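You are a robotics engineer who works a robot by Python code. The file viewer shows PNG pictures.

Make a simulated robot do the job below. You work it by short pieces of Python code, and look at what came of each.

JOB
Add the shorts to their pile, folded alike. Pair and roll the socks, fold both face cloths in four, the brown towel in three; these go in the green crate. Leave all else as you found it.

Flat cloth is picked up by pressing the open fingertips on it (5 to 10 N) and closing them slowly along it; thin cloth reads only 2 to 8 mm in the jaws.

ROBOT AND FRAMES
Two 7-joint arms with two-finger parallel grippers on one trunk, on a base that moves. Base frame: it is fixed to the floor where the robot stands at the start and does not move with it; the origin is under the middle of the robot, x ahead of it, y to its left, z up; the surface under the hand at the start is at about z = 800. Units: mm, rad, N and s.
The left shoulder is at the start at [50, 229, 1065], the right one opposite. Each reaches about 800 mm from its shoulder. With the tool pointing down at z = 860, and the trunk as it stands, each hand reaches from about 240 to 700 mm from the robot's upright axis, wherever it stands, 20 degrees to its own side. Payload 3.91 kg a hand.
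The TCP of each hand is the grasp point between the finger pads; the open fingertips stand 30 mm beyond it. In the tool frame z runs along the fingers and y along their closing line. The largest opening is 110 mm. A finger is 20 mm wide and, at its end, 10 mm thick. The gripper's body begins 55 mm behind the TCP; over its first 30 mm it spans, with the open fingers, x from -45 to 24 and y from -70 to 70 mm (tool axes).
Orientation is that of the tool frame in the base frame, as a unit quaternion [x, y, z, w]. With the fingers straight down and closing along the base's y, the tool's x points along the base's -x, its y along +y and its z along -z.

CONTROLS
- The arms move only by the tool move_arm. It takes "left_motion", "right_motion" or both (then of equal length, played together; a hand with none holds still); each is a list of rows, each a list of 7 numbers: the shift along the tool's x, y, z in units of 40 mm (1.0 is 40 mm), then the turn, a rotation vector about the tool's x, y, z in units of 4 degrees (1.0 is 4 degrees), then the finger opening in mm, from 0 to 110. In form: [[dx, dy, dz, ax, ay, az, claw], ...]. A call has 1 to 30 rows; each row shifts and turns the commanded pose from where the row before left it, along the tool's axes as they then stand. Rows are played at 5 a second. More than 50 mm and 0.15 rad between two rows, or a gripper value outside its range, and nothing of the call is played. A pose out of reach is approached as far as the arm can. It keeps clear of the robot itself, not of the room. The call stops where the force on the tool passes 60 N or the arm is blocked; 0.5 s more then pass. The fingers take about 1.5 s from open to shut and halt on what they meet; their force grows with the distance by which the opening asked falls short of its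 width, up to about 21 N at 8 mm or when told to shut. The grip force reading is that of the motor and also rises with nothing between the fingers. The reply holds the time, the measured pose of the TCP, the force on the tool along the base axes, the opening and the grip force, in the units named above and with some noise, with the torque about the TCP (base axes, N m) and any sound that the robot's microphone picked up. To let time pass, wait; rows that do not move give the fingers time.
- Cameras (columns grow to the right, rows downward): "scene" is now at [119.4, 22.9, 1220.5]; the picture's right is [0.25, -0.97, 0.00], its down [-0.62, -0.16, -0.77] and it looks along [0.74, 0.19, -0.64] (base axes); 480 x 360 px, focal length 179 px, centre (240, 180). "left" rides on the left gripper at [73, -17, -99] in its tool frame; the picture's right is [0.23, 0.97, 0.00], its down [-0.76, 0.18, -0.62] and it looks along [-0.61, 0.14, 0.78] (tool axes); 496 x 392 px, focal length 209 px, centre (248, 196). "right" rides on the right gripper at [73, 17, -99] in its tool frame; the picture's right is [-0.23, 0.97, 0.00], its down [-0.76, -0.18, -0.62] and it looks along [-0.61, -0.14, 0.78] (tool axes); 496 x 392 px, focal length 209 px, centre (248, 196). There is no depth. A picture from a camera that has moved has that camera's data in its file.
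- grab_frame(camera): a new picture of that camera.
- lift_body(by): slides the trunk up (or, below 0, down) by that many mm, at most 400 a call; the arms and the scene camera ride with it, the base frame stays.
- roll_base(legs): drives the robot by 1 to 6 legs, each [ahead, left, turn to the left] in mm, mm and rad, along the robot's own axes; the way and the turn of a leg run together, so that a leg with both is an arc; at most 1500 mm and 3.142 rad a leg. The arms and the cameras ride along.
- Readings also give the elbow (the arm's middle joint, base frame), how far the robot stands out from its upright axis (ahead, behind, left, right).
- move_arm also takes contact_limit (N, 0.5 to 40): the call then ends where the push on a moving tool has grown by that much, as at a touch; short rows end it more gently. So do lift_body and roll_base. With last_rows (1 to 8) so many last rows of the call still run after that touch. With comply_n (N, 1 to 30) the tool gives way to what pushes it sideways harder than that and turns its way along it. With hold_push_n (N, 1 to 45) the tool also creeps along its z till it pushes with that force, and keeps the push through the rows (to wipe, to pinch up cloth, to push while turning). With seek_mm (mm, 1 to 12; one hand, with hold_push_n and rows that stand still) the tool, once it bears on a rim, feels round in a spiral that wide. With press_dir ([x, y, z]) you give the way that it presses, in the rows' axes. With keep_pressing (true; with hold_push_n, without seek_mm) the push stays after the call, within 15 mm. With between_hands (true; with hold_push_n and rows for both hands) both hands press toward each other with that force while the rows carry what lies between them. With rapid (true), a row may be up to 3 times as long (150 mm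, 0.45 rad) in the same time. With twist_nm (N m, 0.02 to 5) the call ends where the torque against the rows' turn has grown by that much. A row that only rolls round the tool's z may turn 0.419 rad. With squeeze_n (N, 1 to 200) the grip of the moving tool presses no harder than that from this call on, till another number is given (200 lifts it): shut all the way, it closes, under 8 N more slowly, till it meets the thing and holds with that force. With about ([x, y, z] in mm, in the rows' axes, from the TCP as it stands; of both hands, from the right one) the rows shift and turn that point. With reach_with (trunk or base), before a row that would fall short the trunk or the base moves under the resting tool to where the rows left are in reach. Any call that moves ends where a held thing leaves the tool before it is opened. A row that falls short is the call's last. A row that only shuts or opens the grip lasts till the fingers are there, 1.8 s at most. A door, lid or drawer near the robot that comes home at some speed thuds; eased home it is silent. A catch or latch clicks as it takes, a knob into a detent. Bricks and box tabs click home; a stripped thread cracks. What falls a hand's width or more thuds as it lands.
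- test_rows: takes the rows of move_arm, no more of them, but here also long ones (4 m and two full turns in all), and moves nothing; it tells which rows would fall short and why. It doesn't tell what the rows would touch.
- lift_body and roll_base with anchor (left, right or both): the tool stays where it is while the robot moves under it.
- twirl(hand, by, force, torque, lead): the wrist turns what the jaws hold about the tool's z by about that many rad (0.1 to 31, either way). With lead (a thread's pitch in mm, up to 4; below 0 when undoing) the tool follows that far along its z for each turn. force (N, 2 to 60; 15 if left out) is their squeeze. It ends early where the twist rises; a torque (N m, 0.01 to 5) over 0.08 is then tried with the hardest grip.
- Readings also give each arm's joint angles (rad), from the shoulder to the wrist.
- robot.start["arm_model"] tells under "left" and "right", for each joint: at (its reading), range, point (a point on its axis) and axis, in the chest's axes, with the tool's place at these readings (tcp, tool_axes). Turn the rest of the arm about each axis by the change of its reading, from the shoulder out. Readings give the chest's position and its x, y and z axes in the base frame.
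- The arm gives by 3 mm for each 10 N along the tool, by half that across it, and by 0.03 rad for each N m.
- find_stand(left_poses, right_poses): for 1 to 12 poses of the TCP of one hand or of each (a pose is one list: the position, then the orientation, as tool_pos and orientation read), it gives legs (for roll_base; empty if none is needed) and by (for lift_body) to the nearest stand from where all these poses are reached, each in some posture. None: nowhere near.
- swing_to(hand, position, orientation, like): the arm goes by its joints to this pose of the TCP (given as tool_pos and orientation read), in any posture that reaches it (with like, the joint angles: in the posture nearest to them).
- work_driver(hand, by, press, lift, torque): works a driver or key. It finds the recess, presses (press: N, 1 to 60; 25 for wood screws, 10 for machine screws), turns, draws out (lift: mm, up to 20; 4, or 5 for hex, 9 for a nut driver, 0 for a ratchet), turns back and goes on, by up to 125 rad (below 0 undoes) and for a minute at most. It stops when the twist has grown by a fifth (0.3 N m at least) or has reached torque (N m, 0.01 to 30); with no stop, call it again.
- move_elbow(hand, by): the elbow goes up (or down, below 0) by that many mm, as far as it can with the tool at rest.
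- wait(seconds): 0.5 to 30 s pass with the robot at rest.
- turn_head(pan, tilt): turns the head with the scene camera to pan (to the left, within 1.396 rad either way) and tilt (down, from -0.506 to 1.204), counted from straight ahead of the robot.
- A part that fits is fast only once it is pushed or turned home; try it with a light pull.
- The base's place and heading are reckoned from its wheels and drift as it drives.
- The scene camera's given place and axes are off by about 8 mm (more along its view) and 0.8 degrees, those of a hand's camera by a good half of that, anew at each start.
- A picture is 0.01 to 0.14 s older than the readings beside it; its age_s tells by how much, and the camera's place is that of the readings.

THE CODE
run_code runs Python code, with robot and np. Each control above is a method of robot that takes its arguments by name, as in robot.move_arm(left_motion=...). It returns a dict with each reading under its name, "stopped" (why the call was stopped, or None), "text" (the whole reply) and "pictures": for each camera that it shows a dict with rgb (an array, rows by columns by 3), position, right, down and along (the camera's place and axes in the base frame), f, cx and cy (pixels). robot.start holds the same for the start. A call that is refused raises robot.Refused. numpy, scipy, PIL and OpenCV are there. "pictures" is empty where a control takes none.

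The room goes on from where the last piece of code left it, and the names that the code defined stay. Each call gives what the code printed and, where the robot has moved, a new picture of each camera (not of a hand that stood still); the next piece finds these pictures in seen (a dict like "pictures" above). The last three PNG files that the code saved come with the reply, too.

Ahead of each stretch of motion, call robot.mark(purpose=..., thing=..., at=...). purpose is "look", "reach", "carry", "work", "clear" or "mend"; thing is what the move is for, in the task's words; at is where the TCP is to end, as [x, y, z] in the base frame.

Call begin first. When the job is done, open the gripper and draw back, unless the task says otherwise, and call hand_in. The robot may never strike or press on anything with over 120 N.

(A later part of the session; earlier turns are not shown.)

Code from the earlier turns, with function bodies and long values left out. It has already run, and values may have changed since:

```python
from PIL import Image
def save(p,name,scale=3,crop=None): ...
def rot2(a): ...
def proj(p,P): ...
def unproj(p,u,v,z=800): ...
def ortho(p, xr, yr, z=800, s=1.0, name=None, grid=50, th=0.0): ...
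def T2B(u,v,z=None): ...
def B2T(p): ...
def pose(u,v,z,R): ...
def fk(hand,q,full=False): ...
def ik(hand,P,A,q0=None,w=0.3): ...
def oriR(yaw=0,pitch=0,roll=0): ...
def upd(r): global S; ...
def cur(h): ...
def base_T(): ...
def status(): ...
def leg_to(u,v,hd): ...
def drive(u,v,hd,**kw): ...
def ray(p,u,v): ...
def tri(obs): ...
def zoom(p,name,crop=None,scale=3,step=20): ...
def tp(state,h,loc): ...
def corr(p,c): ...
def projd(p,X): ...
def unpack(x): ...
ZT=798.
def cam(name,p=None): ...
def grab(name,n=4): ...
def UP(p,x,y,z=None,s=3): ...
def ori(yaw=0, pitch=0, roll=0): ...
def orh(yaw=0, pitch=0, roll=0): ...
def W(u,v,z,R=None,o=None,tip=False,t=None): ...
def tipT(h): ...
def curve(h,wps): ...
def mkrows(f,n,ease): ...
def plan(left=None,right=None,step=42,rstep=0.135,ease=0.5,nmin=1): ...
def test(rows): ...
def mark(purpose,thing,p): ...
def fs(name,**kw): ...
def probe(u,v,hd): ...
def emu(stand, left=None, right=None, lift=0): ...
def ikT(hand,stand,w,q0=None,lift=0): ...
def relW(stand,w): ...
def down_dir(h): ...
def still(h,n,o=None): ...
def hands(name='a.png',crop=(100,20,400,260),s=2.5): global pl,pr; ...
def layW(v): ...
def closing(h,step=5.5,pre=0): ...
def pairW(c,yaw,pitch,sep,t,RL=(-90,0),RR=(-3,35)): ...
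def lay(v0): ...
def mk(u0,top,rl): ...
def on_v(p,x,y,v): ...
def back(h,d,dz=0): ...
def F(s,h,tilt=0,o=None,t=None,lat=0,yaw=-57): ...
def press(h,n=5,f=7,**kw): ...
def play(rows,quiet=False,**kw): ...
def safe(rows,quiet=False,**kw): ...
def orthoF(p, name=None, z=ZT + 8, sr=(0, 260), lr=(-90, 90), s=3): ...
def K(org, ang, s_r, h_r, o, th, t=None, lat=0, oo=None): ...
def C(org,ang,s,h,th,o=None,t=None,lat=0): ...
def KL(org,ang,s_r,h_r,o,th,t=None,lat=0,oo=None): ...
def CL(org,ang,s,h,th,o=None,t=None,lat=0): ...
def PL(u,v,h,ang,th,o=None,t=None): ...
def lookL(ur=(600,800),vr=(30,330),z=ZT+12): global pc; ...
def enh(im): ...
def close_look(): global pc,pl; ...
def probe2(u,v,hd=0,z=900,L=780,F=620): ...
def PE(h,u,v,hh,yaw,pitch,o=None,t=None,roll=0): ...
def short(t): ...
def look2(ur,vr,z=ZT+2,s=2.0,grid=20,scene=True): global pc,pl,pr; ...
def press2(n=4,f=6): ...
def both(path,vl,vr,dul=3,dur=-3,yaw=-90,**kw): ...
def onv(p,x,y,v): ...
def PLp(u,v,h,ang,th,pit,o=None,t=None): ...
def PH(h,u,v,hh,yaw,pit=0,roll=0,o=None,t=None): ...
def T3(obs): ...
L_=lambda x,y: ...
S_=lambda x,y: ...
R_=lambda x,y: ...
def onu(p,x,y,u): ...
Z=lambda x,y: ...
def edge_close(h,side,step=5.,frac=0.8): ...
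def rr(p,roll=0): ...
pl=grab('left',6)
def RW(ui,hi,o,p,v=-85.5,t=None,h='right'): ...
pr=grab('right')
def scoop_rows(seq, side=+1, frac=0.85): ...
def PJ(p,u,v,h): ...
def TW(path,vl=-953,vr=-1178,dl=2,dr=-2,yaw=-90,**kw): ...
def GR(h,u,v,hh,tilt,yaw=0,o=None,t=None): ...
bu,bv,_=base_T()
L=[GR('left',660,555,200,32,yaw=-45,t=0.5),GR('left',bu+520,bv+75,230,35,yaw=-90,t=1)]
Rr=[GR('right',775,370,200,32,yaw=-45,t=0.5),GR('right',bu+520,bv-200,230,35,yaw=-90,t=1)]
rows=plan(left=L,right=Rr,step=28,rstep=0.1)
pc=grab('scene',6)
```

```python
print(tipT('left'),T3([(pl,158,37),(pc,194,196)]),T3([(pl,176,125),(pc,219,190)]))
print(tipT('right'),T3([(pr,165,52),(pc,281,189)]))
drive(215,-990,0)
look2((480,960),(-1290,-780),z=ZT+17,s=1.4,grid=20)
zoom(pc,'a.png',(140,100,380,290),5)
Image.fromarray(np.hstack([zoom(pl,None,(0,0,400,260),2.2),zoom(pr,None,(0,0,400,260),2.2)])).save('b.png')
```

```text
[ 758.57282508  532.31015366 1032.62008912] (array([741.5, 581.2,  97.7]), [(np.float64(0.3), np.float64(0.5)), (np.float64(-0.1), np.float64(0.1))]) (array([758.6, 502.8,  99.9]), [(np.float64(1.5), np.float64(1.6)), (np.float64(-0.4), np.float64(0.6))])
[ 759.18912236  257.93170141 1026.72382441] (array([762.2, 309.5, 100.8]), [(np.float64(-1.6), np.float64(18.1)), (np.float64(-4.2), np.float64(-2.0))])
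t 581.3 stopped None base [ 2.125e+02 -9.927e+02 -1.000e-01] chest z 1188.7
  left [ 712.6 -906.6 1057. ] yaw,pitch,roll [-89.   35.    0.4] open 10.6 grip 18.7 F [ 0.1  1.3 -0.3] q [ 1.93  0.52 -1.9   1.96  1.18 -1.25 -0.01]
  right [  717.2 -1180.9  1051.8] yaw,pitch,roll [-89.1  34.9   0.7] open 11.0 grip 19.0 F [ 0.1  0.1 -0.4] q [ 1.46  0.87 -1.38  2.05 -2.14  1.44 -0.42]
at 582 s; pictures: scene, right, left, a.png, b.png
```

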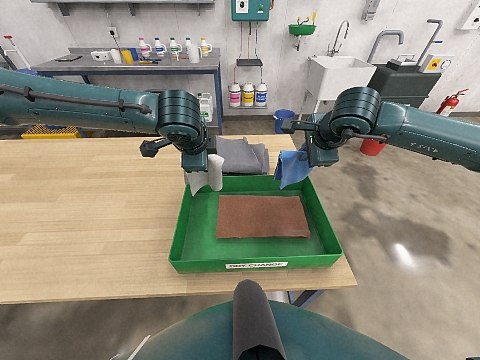

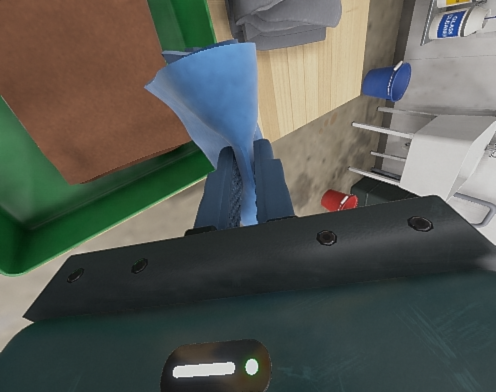

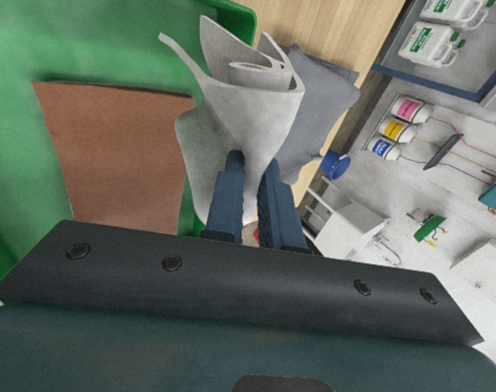

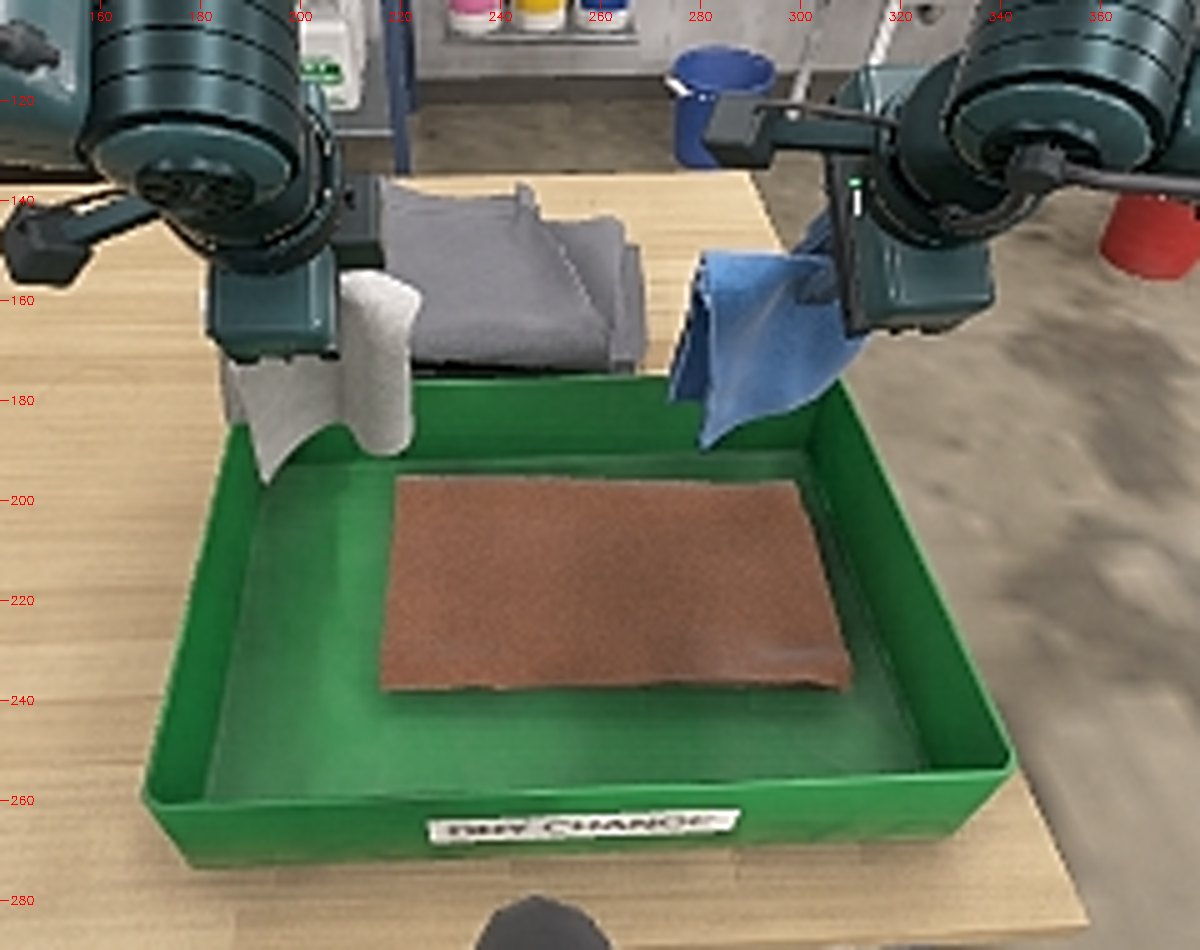

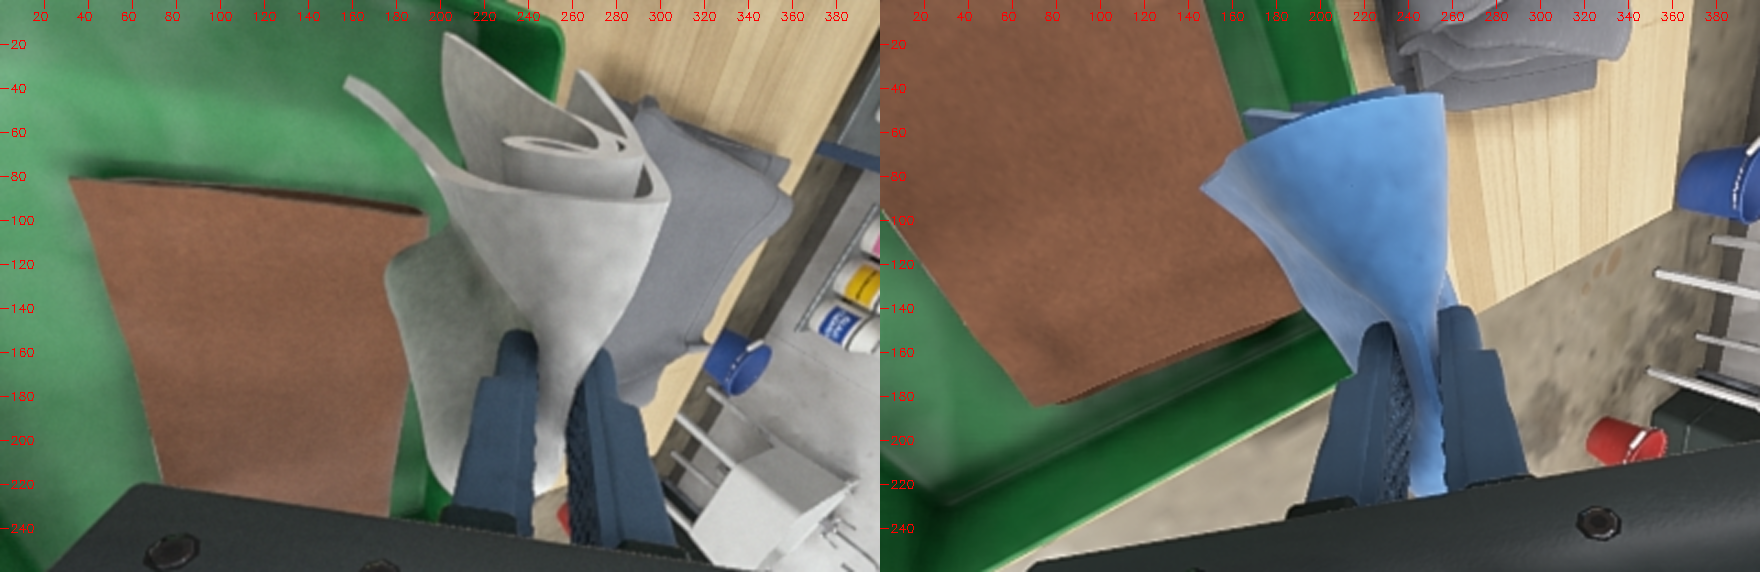

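```python
print('rim',[UP(pc,*xy,886,s=1)[:2] for xy in [(168,261),(343.5,254.5),(308,176),(250,175.5)]])
print('towel scene',[UP(pc,*xy,ZT+17,s=1)[:2] for xy in [(216,238),(310,237.5),(299,196.5),(219.5,195.3)]])
print('towel left',[UP(pl,*xy,ZT+17,s=1)[:2] for xy in [(32,81),(195,97),(177,235),(74,220)]])
print('towel right',[UP(pr,*xy,ZT+17,s=1)[:2] for xy in [(70,184),(0,96),(145,0),(190,141)]])
print('far rim right',[UP(pr,*xy,886,s=1)[:2] for xy in [(206,0),(216,42)]], 'left',UP(pl,257,25,886,s=1))
print('pile near edge',[UP(pc,*xy,ZT+30,s=1)[:2] for xy in [(230,173),(265,173)]],UP(pr,240,45,ZT+10,s=1))
print(tipT('left'),tipT('right'))
```

```text
rim [array([ 515., -820.]), array([  511.9, -1256.9]), array([  798.6, -1257.3]), array([  810. , -1046.1])]
towel scene [array([ 607.2, -925.9]), array([  596.2, -1218.8]), array([  761.9, -1230.6]), array([ 780.6, -930.5])]
towel left [array([ 613.5, -923.5]), array([ 786. , -926.4]), array([  768.3, -1226.6]), array([  606.2, -1118.4])]
towel right [array([  589.9, -1216.8]), array([  598.3, -1113.2]), array([  770.8, -1067.9]), array([  754.7, -1232.6])]
far rim right [array([  807.7, -1086.5]), array([  806.6, -1120.7])] left [ 818.4 -827.3  886. ]
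pile near edge [array([ 889.7, -971.3]), array([  883.6, -1117.7])] [  887.1 -1134.9   808. ]
[ 729.76932189 -906.3702375  1032.42639145] [  734.40436596 -1180.48624285  1027.19266654]
at 582 s; pictures: none, as the robot has not moved
```

```python
mark('carry','white face cloth',(643,-992,ZT+68))
path=[(790,-965,238,42,0.2),(835,-992,212,48,0.38),(803,-992,160,50,0.56),(762,-992,112,50,0.71),(717,-992,74,47,0.85),(690,-992,56,43,1)]
path=[(u,v,h,p,t) for (u,v,h,p,_),t in zip(path,[0.22,0.40,0.58,0.75,0.91,1])]
rows=plan(left=[PE('left',u,v,h,-90,p,t=t) for u,v,h,p,t in path],step=20,ease=0.4); print(len(rows['left']))
safe(rows)
look2((500,860),(-1280,-800),z=ZT+35,s=1.5,grid=20)
zoom(pc,'a.png',(150,150,350,290),6)
Image.fromarray(np.hstack([zoom(pl,None,(130,0,430,260),2.6),zoom(pr,None,(0,0,300,260),2.6)])).save('b.png')
```

```text
25
t 587.2 stopped None base [ 2.125e+02 -9.926e+02 -1.000e-01] chest z 1188.7
  left [ 669.8 -991.5  880. ] yaw,pitch,roll [-90.2  42.9  -0. ] open 10.3 grip 19.2 F [ 0.6  1.6 -0.2] q [ 1.53  0.17 -2.1   1.86  0.6  -1.33  0.47]
  right [  717.2 -1180.5  1051.8] yaw,pitch,roll [-89.1  34.9   0.7] open 11.0 grip 19.2 F [ 0.3  0.  -0.2] q [ 1.46  0.87 -1.38  2.05 -2.14  1.44 -0.42]
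at 587 s; pictures: scene, left, o1.png, a.png, b.png
```

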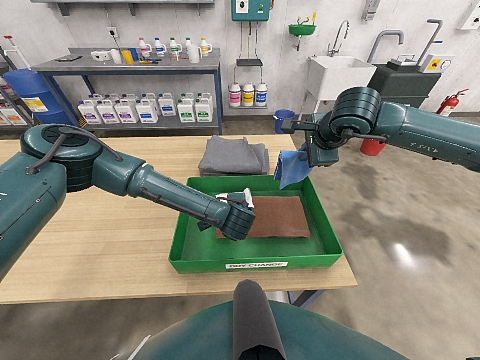

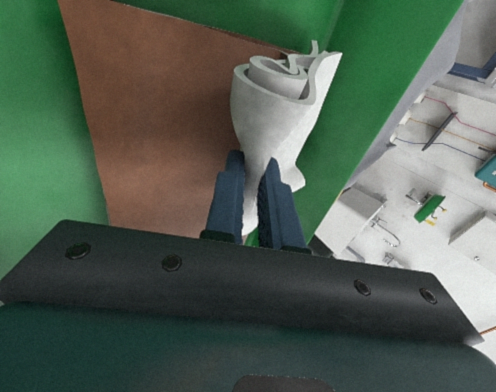

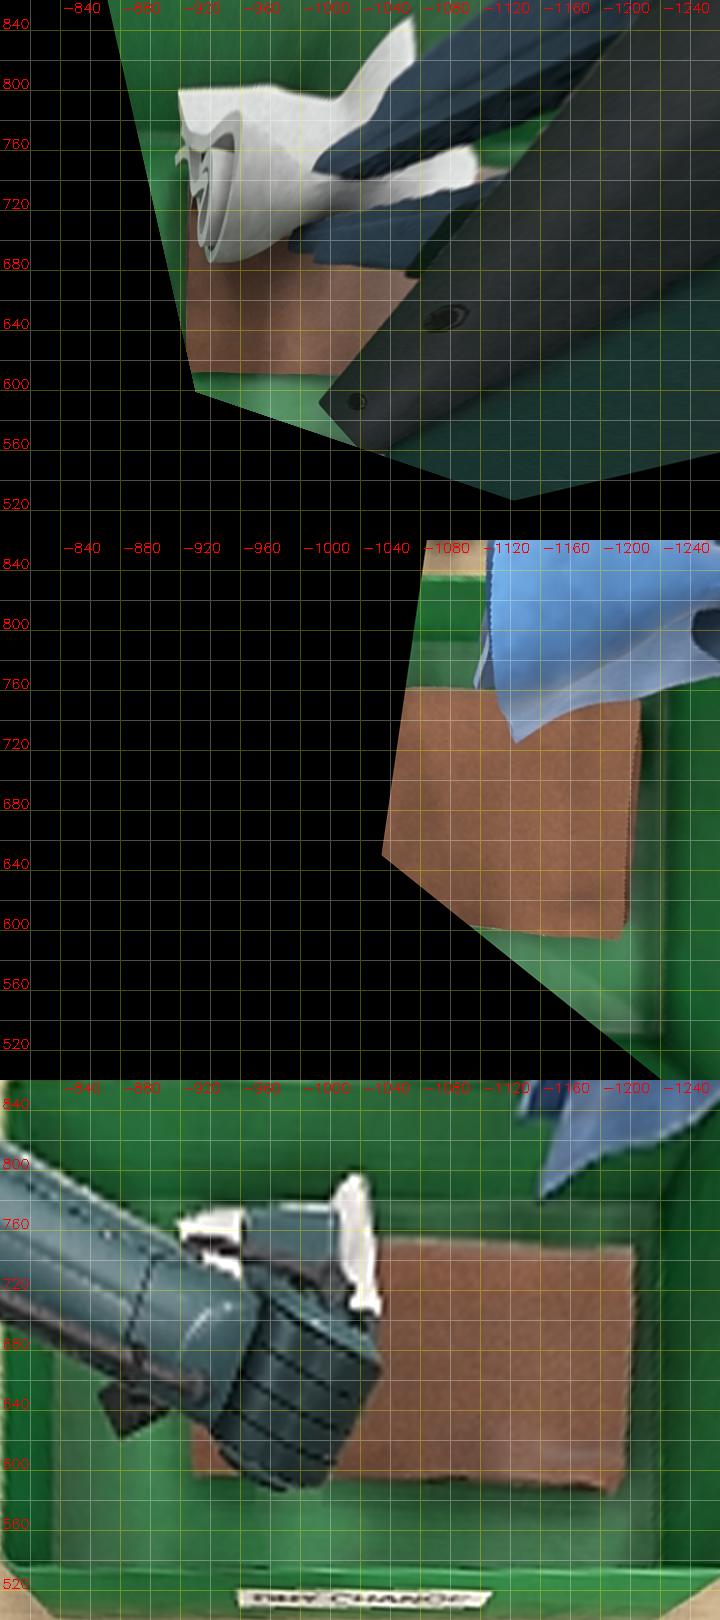

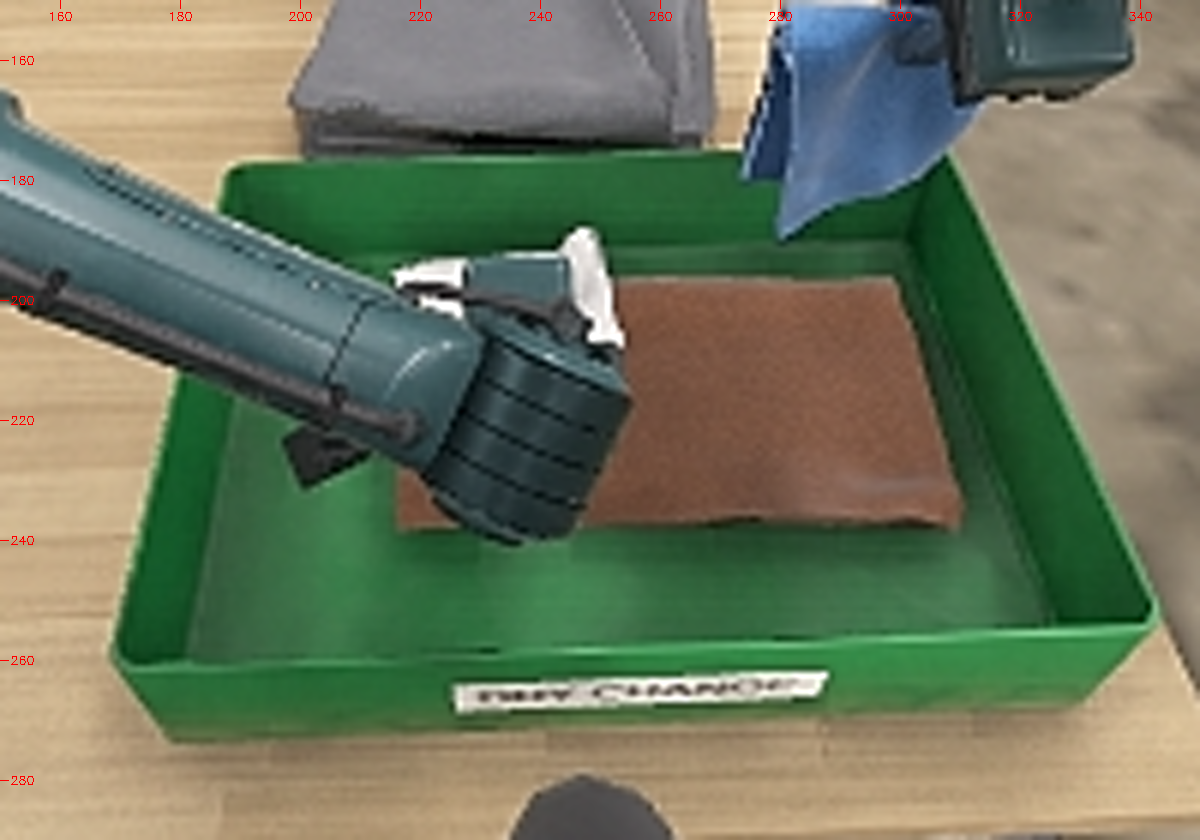

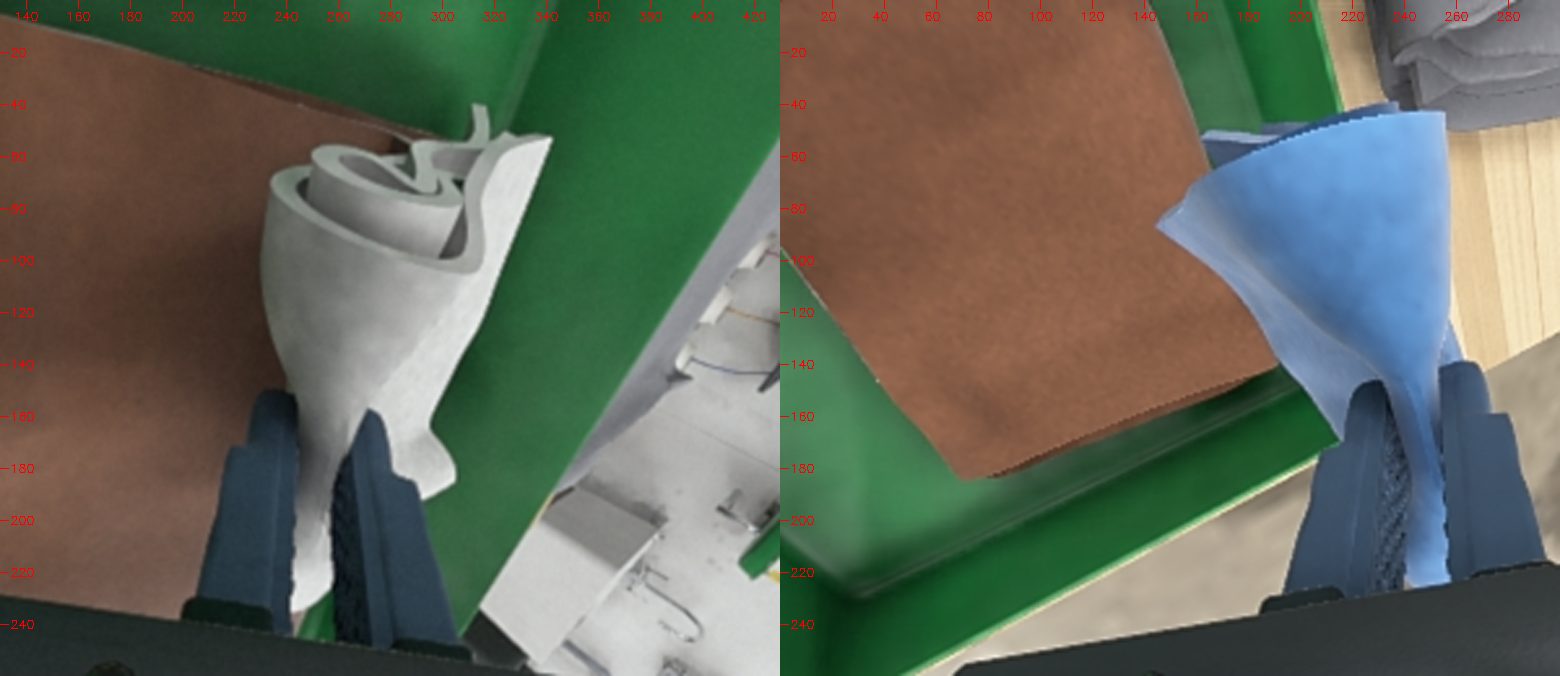

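```python
safe(plan(left=[PE('left',668,-992,46,-90,40,t=0.55),PE('left',652,-992,39,-90,36,t=1)],step=12,ease=0.4))
look2((500,860),(-1280,-800),z=ZT+30,s=1.5,grid=20)
zoom(pc,'a.png',(150,150,350,290),6)
Image.fromarray(np.hstack([zoom(pl,None,(130,0,430,260),2.6),zoom(pr,None,(0,0,300,260),2.6)])).save('b.png')
```

```text
t 588.5 stopped None base [ 2.125e+02 -9.926e+02 -1.000e-01] chest z 1189.1
  left [ 634.1 -991.8  864.5] yaw,pitch,roll [-90.   36.   -0.1] open 10.3 grip 18.6 F [ 0.2  1.4 -0.2] q [ 1.51  0.17 -2.09  1.91  0.69 -1.32  0.48]
  right [  717.3 -1180.4  1051.8] yaw,pitch,roll [-89.1  34.9   0.7] open 11.0 grip 19.0 F [ 0.3  0.  -0.1] q [ 1.46  0.87 -1.38  2.05 -2.14  1.44 -0.42]
at 589 s; pictures: scene, left, o1.png, a.png, b.png
```

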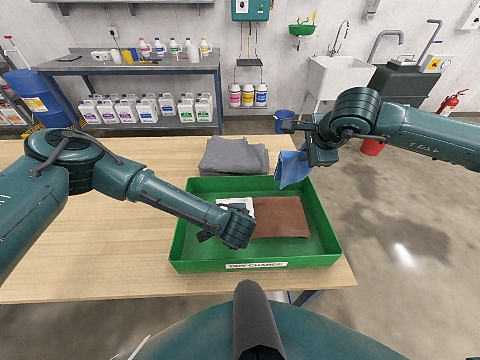

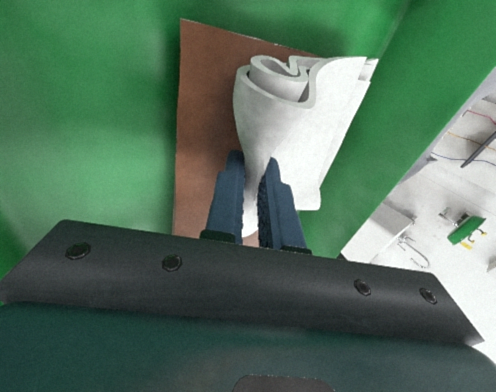

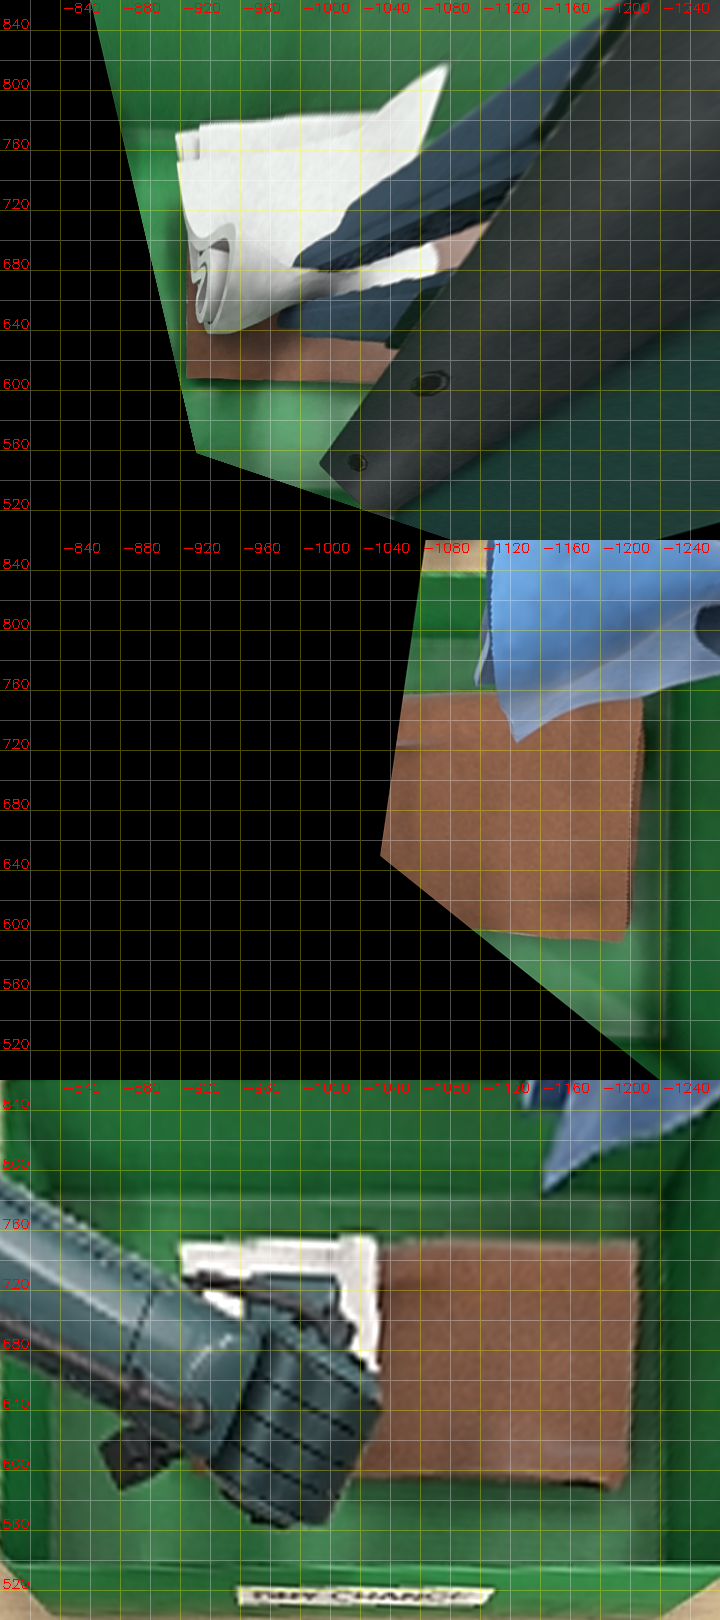

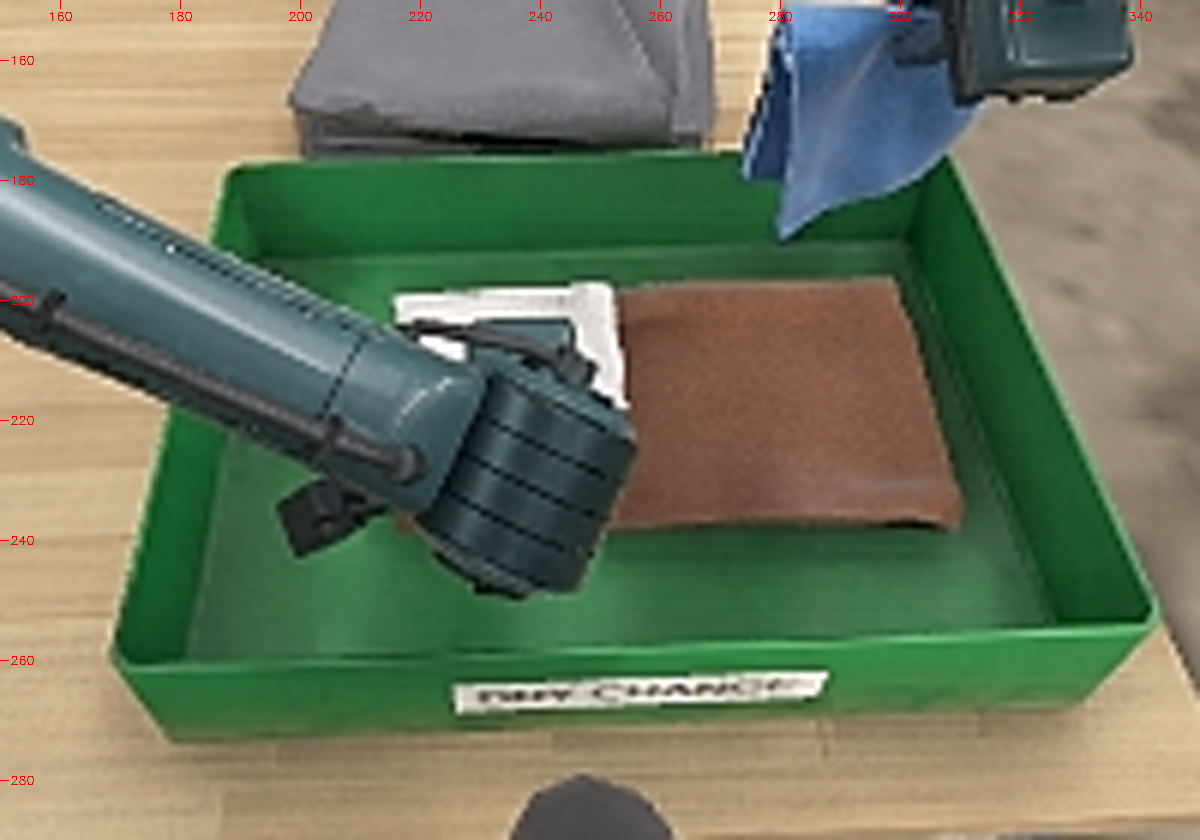

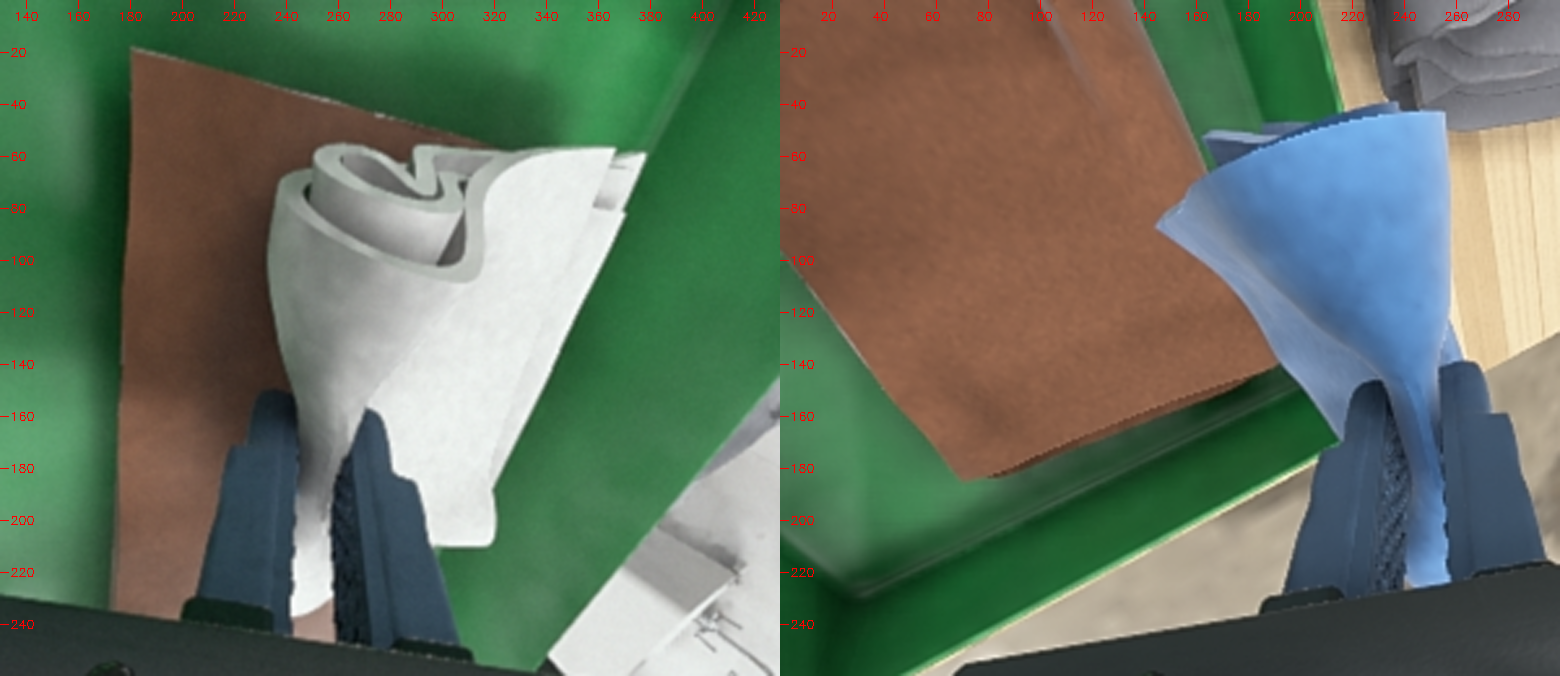

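```python
mark('clear','white face cloth',(610,-990,ZT+125))
safe(plan(left=[PE('left',652,-992,41,-90,36,o=24,t=0.2),PE('left',650,-992,46,-90,35,o=42,t=0.42),PE('left',632,-992,68,-90,34,o=44,t=0.75),PE('left',622,-990,100,-85,28,o=46,t=1)],step=14,ease=0.2,nmin=11))
look2((500,860),(-1280,-800),z=ZT+30,s=1.5,grid=20)
zoom(pc,'a.png',(150,150,350,290),6)
Image.fromarray(np.hstack([zoom(pl,None,(130,0,430,260),2.6),zoom(pr,None,(0,0,300,260),2.6)])).save('b.png')
```

```text
t 591.4 stopped None base [ 2.125e+02 -9.926e+02 -1.000e-01] chest z 1189.1
  left [ 607.7 -990.3  927.9] yaw,pitch,roll [-85.2  27.8   0.1] open 45.3 grip 0.2 F [ 0.2  1.2 -0.1] q [ 1.62  0.24 -1.93  2.03  0.97 -1.39  0.45]
  right [  717.2 -1180.6  1051.7] yaw,pitch,roll [-89.2  34.9   0.5] open 11.0 grip 19.4 F [ 0.3 -0.1 -0.3] q [ 1.46  0.87 -1.37  2.05 -2.14  1.44 -0.42]
at 591 s; pictures: scene, left, o1.png, a.png, b.png
```

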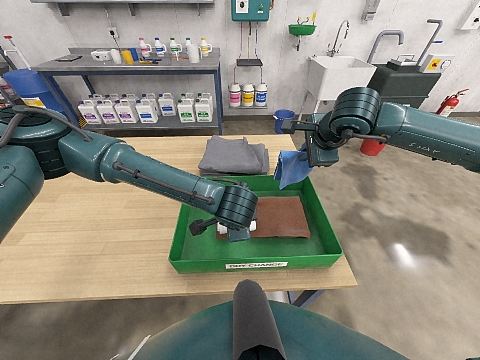

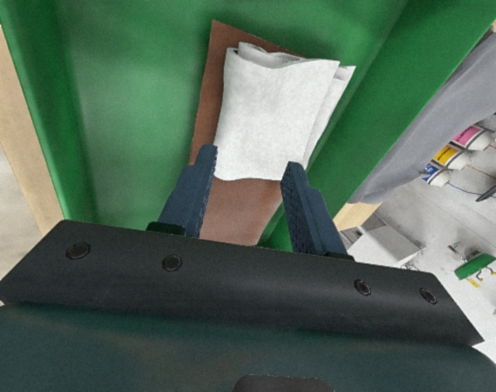

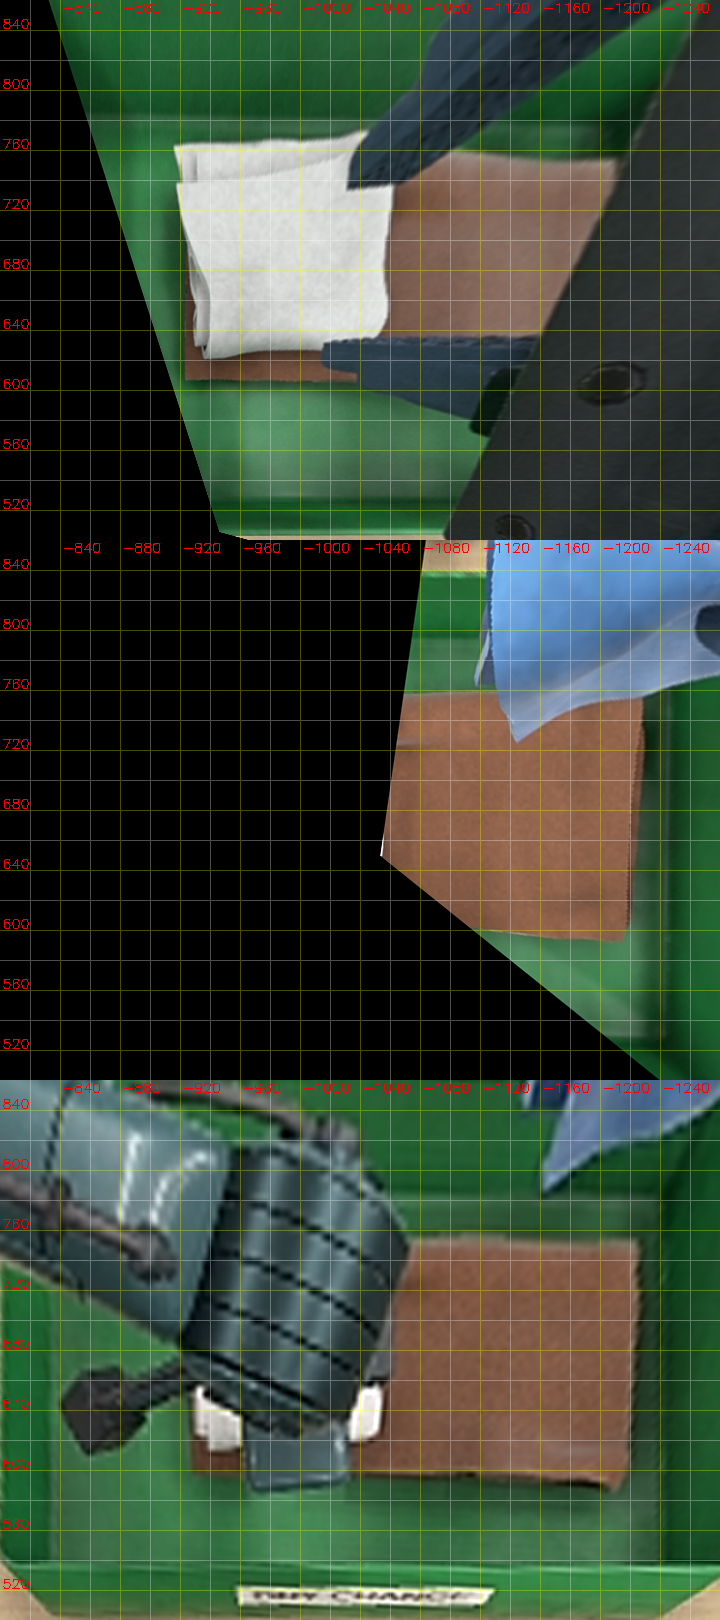

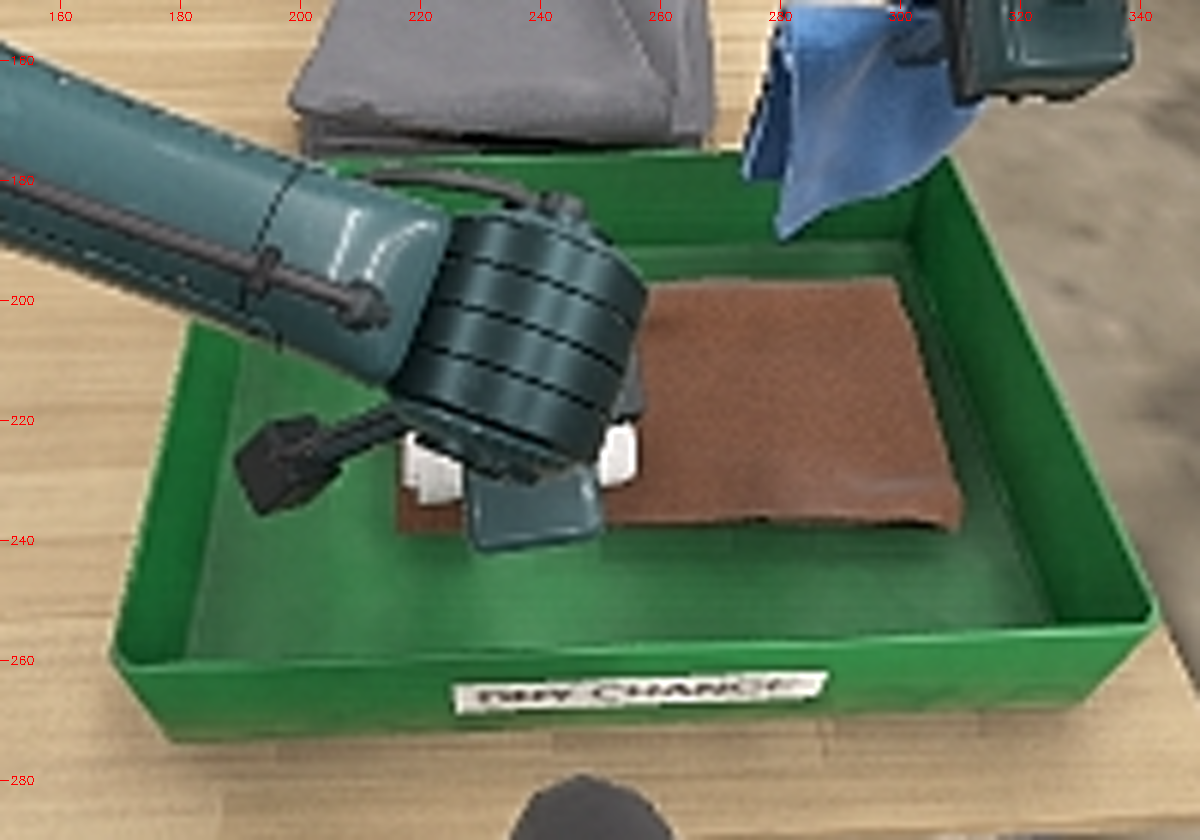

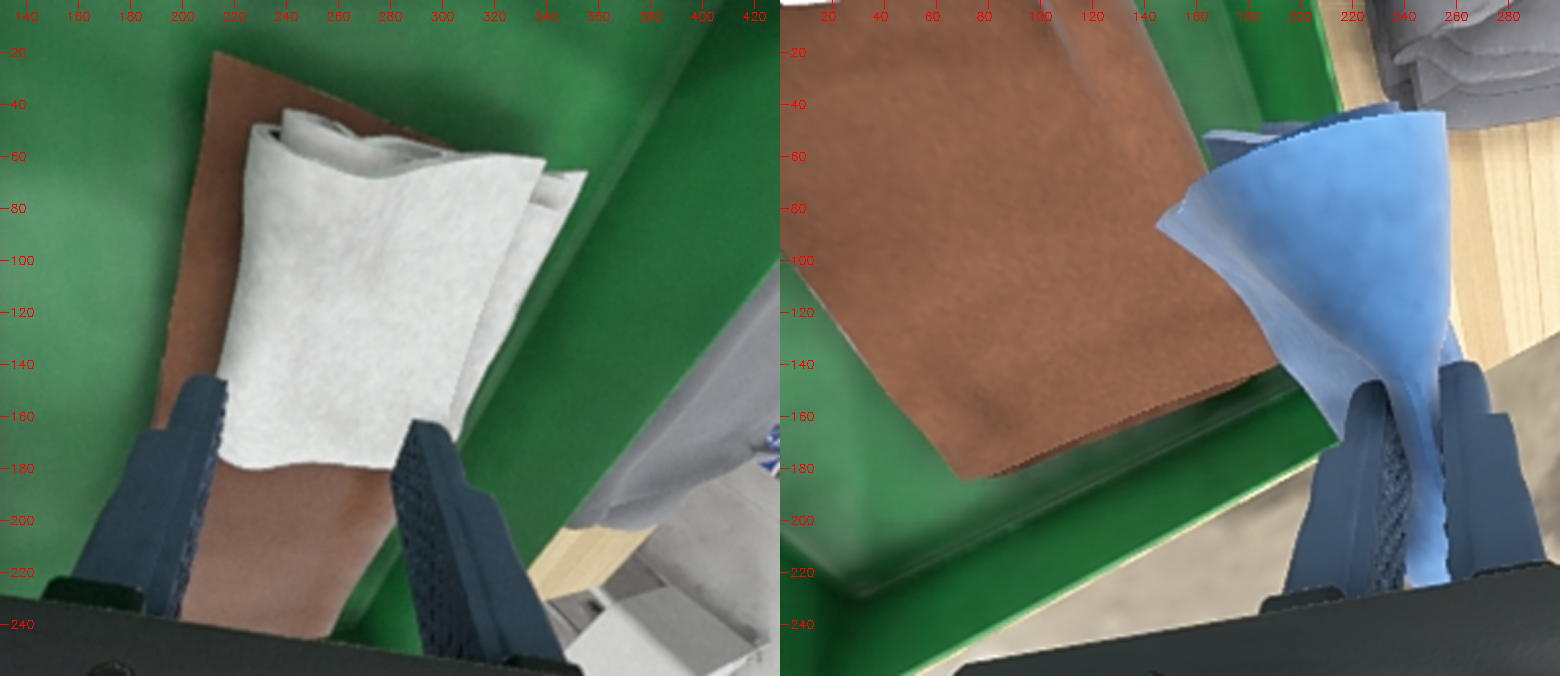

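```python
zoom(pl,'a.png',(200,20,370,200),7)
for xy in [(340,61),(356,66),(337,78),(344,80),(228,48),(240,42)]:
    print(xy,[UP(pl,*xy,ZT+h,s=1)[:2] for h in (18,24,30,36)])
```

```text
(340, 61) [array([ 750.6, -916.4]), array([ 743.9, -916.6]), array([ 737.2, -916.8]), array([ 730.5, -917.1])]
(356, 66) [array([ 777.8, -914.9]), array([ 770.2, -915.2]), array([ 762.6, -915.4]), array([ 755. , -915.7])]
(337, 78) [array([ 758.5, -931. ]), array([ 751.5, -930.8]), array([ 744.6, -930.5]), array([ 737.6, -930.2])]
(344, 80) [array([ 770.7, -930.6]), array([ 763.4, -930.3]), array([ 756. , -930.1]), array([ 748.6, -929.9])]
(228, 48) [array([ 626.9, -936.4]), array([ 624.3, -936. ]), array([ 621.6, -935.6]), array([ 619. , -935.1])]
(240, 42) [array([ 635.7, -930.2]), array([ 632.8, -929.9]), array([ 629.8, -929.7]), array([ 626.9, -929.5])]
at 591 s; pictures: a.png
```

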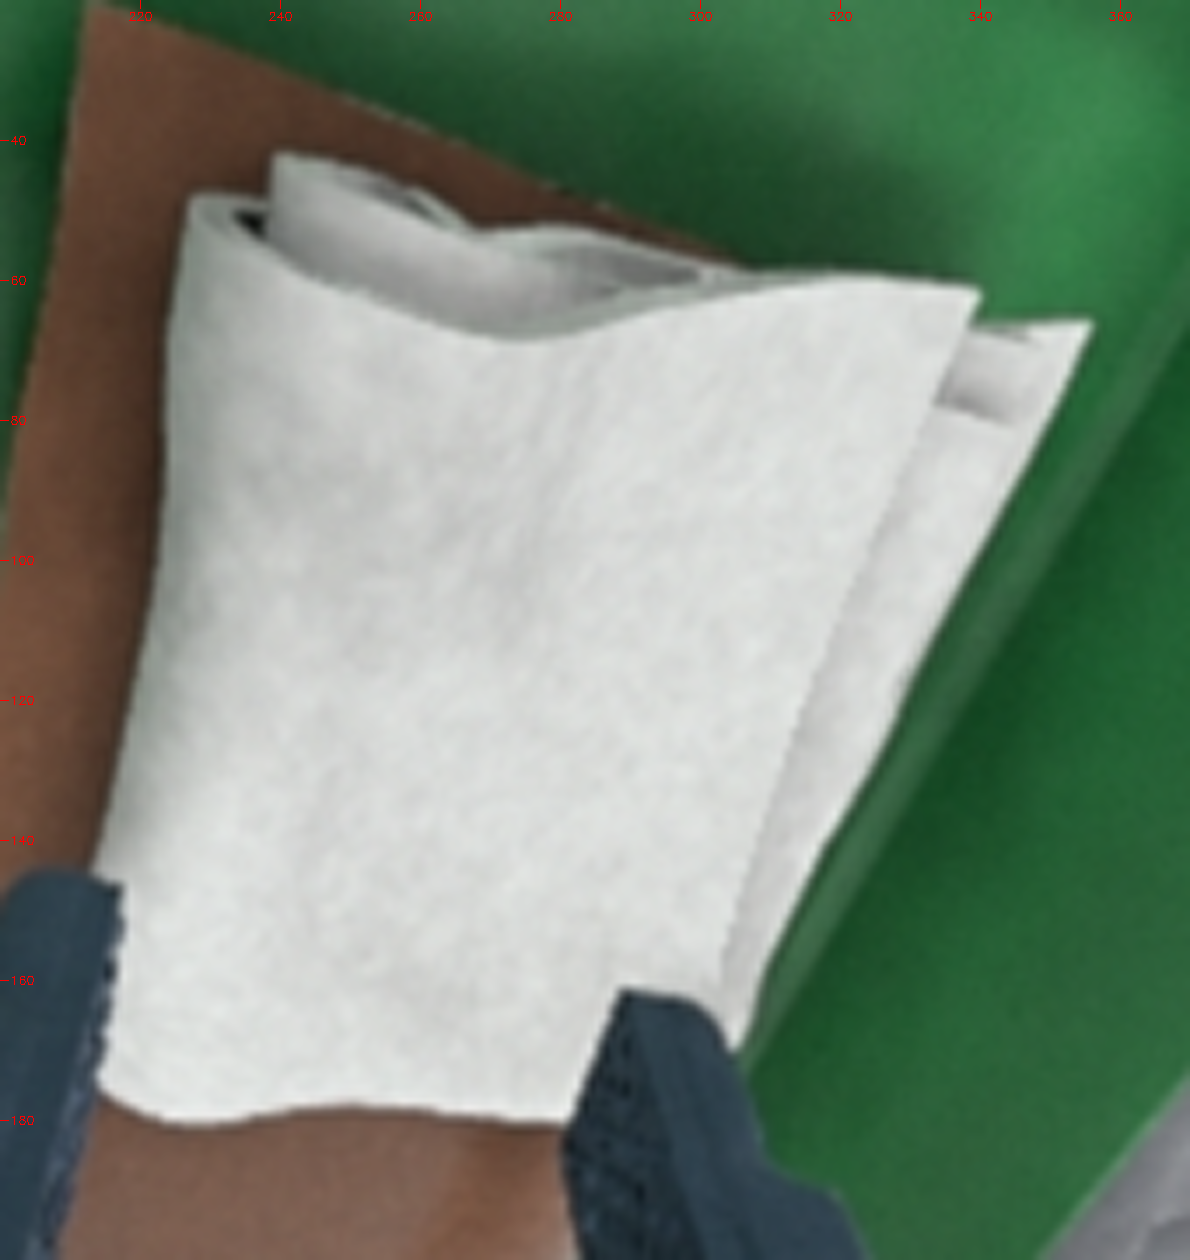

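```python
bu,bv,_=base_T()
mark('carry','blue face cloth',(634,-1148,ZT+65))
L=[PE('left',635,-935,150,-60,18,o=65,t=0.2),PE('left',660,-830,185,-20,5,o=90,t=0.5),PE('left',bu+455,bv+200,190,0,0,o=100,t=1)]
Rr=[PE('right',752,-1160,215,-90,44,t=0.22),PE('right',750,-1148,155,-90,50,t=0.46),PE('right',724,-1148,112,-90,50,t=0.64),PE('right',690,-1148,73,-90,44,t=0.82),PE('right',668,-1148,53,-90,38,t=1)]
rows=plan(left=L,right=Rr,step=30,ease=0.4,nmin=22); print(len(rows['left']))
safe(rows)
look2((500,860),(-1280,-800),z=ZT+28,s=1.5,grid=20)
zoom(pc,'a.png',(150,150,350,290),6)
Image.fromarray(np.hstack([zoom(pl,None,(0,0,300,260),2.6),zoom(pr,None,(130,0,430,260),2.6)])).save('b.png')
```

```text
23
t 596.5 stopped None base [ 2.125e+02 -9.926e+02 -1.000e-01] chest z 1190.3
  left [ 666.2 -791.9 1020.8] yaw,pitch,roll [ 0.6  0.2 -0.3] open 101.0 grip 0.2 F [-0.3 -0.5  0.2] q [ 1.69  0.82 -1.66  1.82  1.65 -1.54  1.  ]
  right [  650.2 -1148.1   874.6] yaw,pitch,roll [-90.   38.    0.4] open 10.8 grip 18.2 F [ 0.4  0.2 -0.2] q [ 1.1   0.82 -1.66  2.14 -2.76  1.31 -0.04]
at 596 s; pictures: scene, right, left, o1.png, a.png, b.png
```

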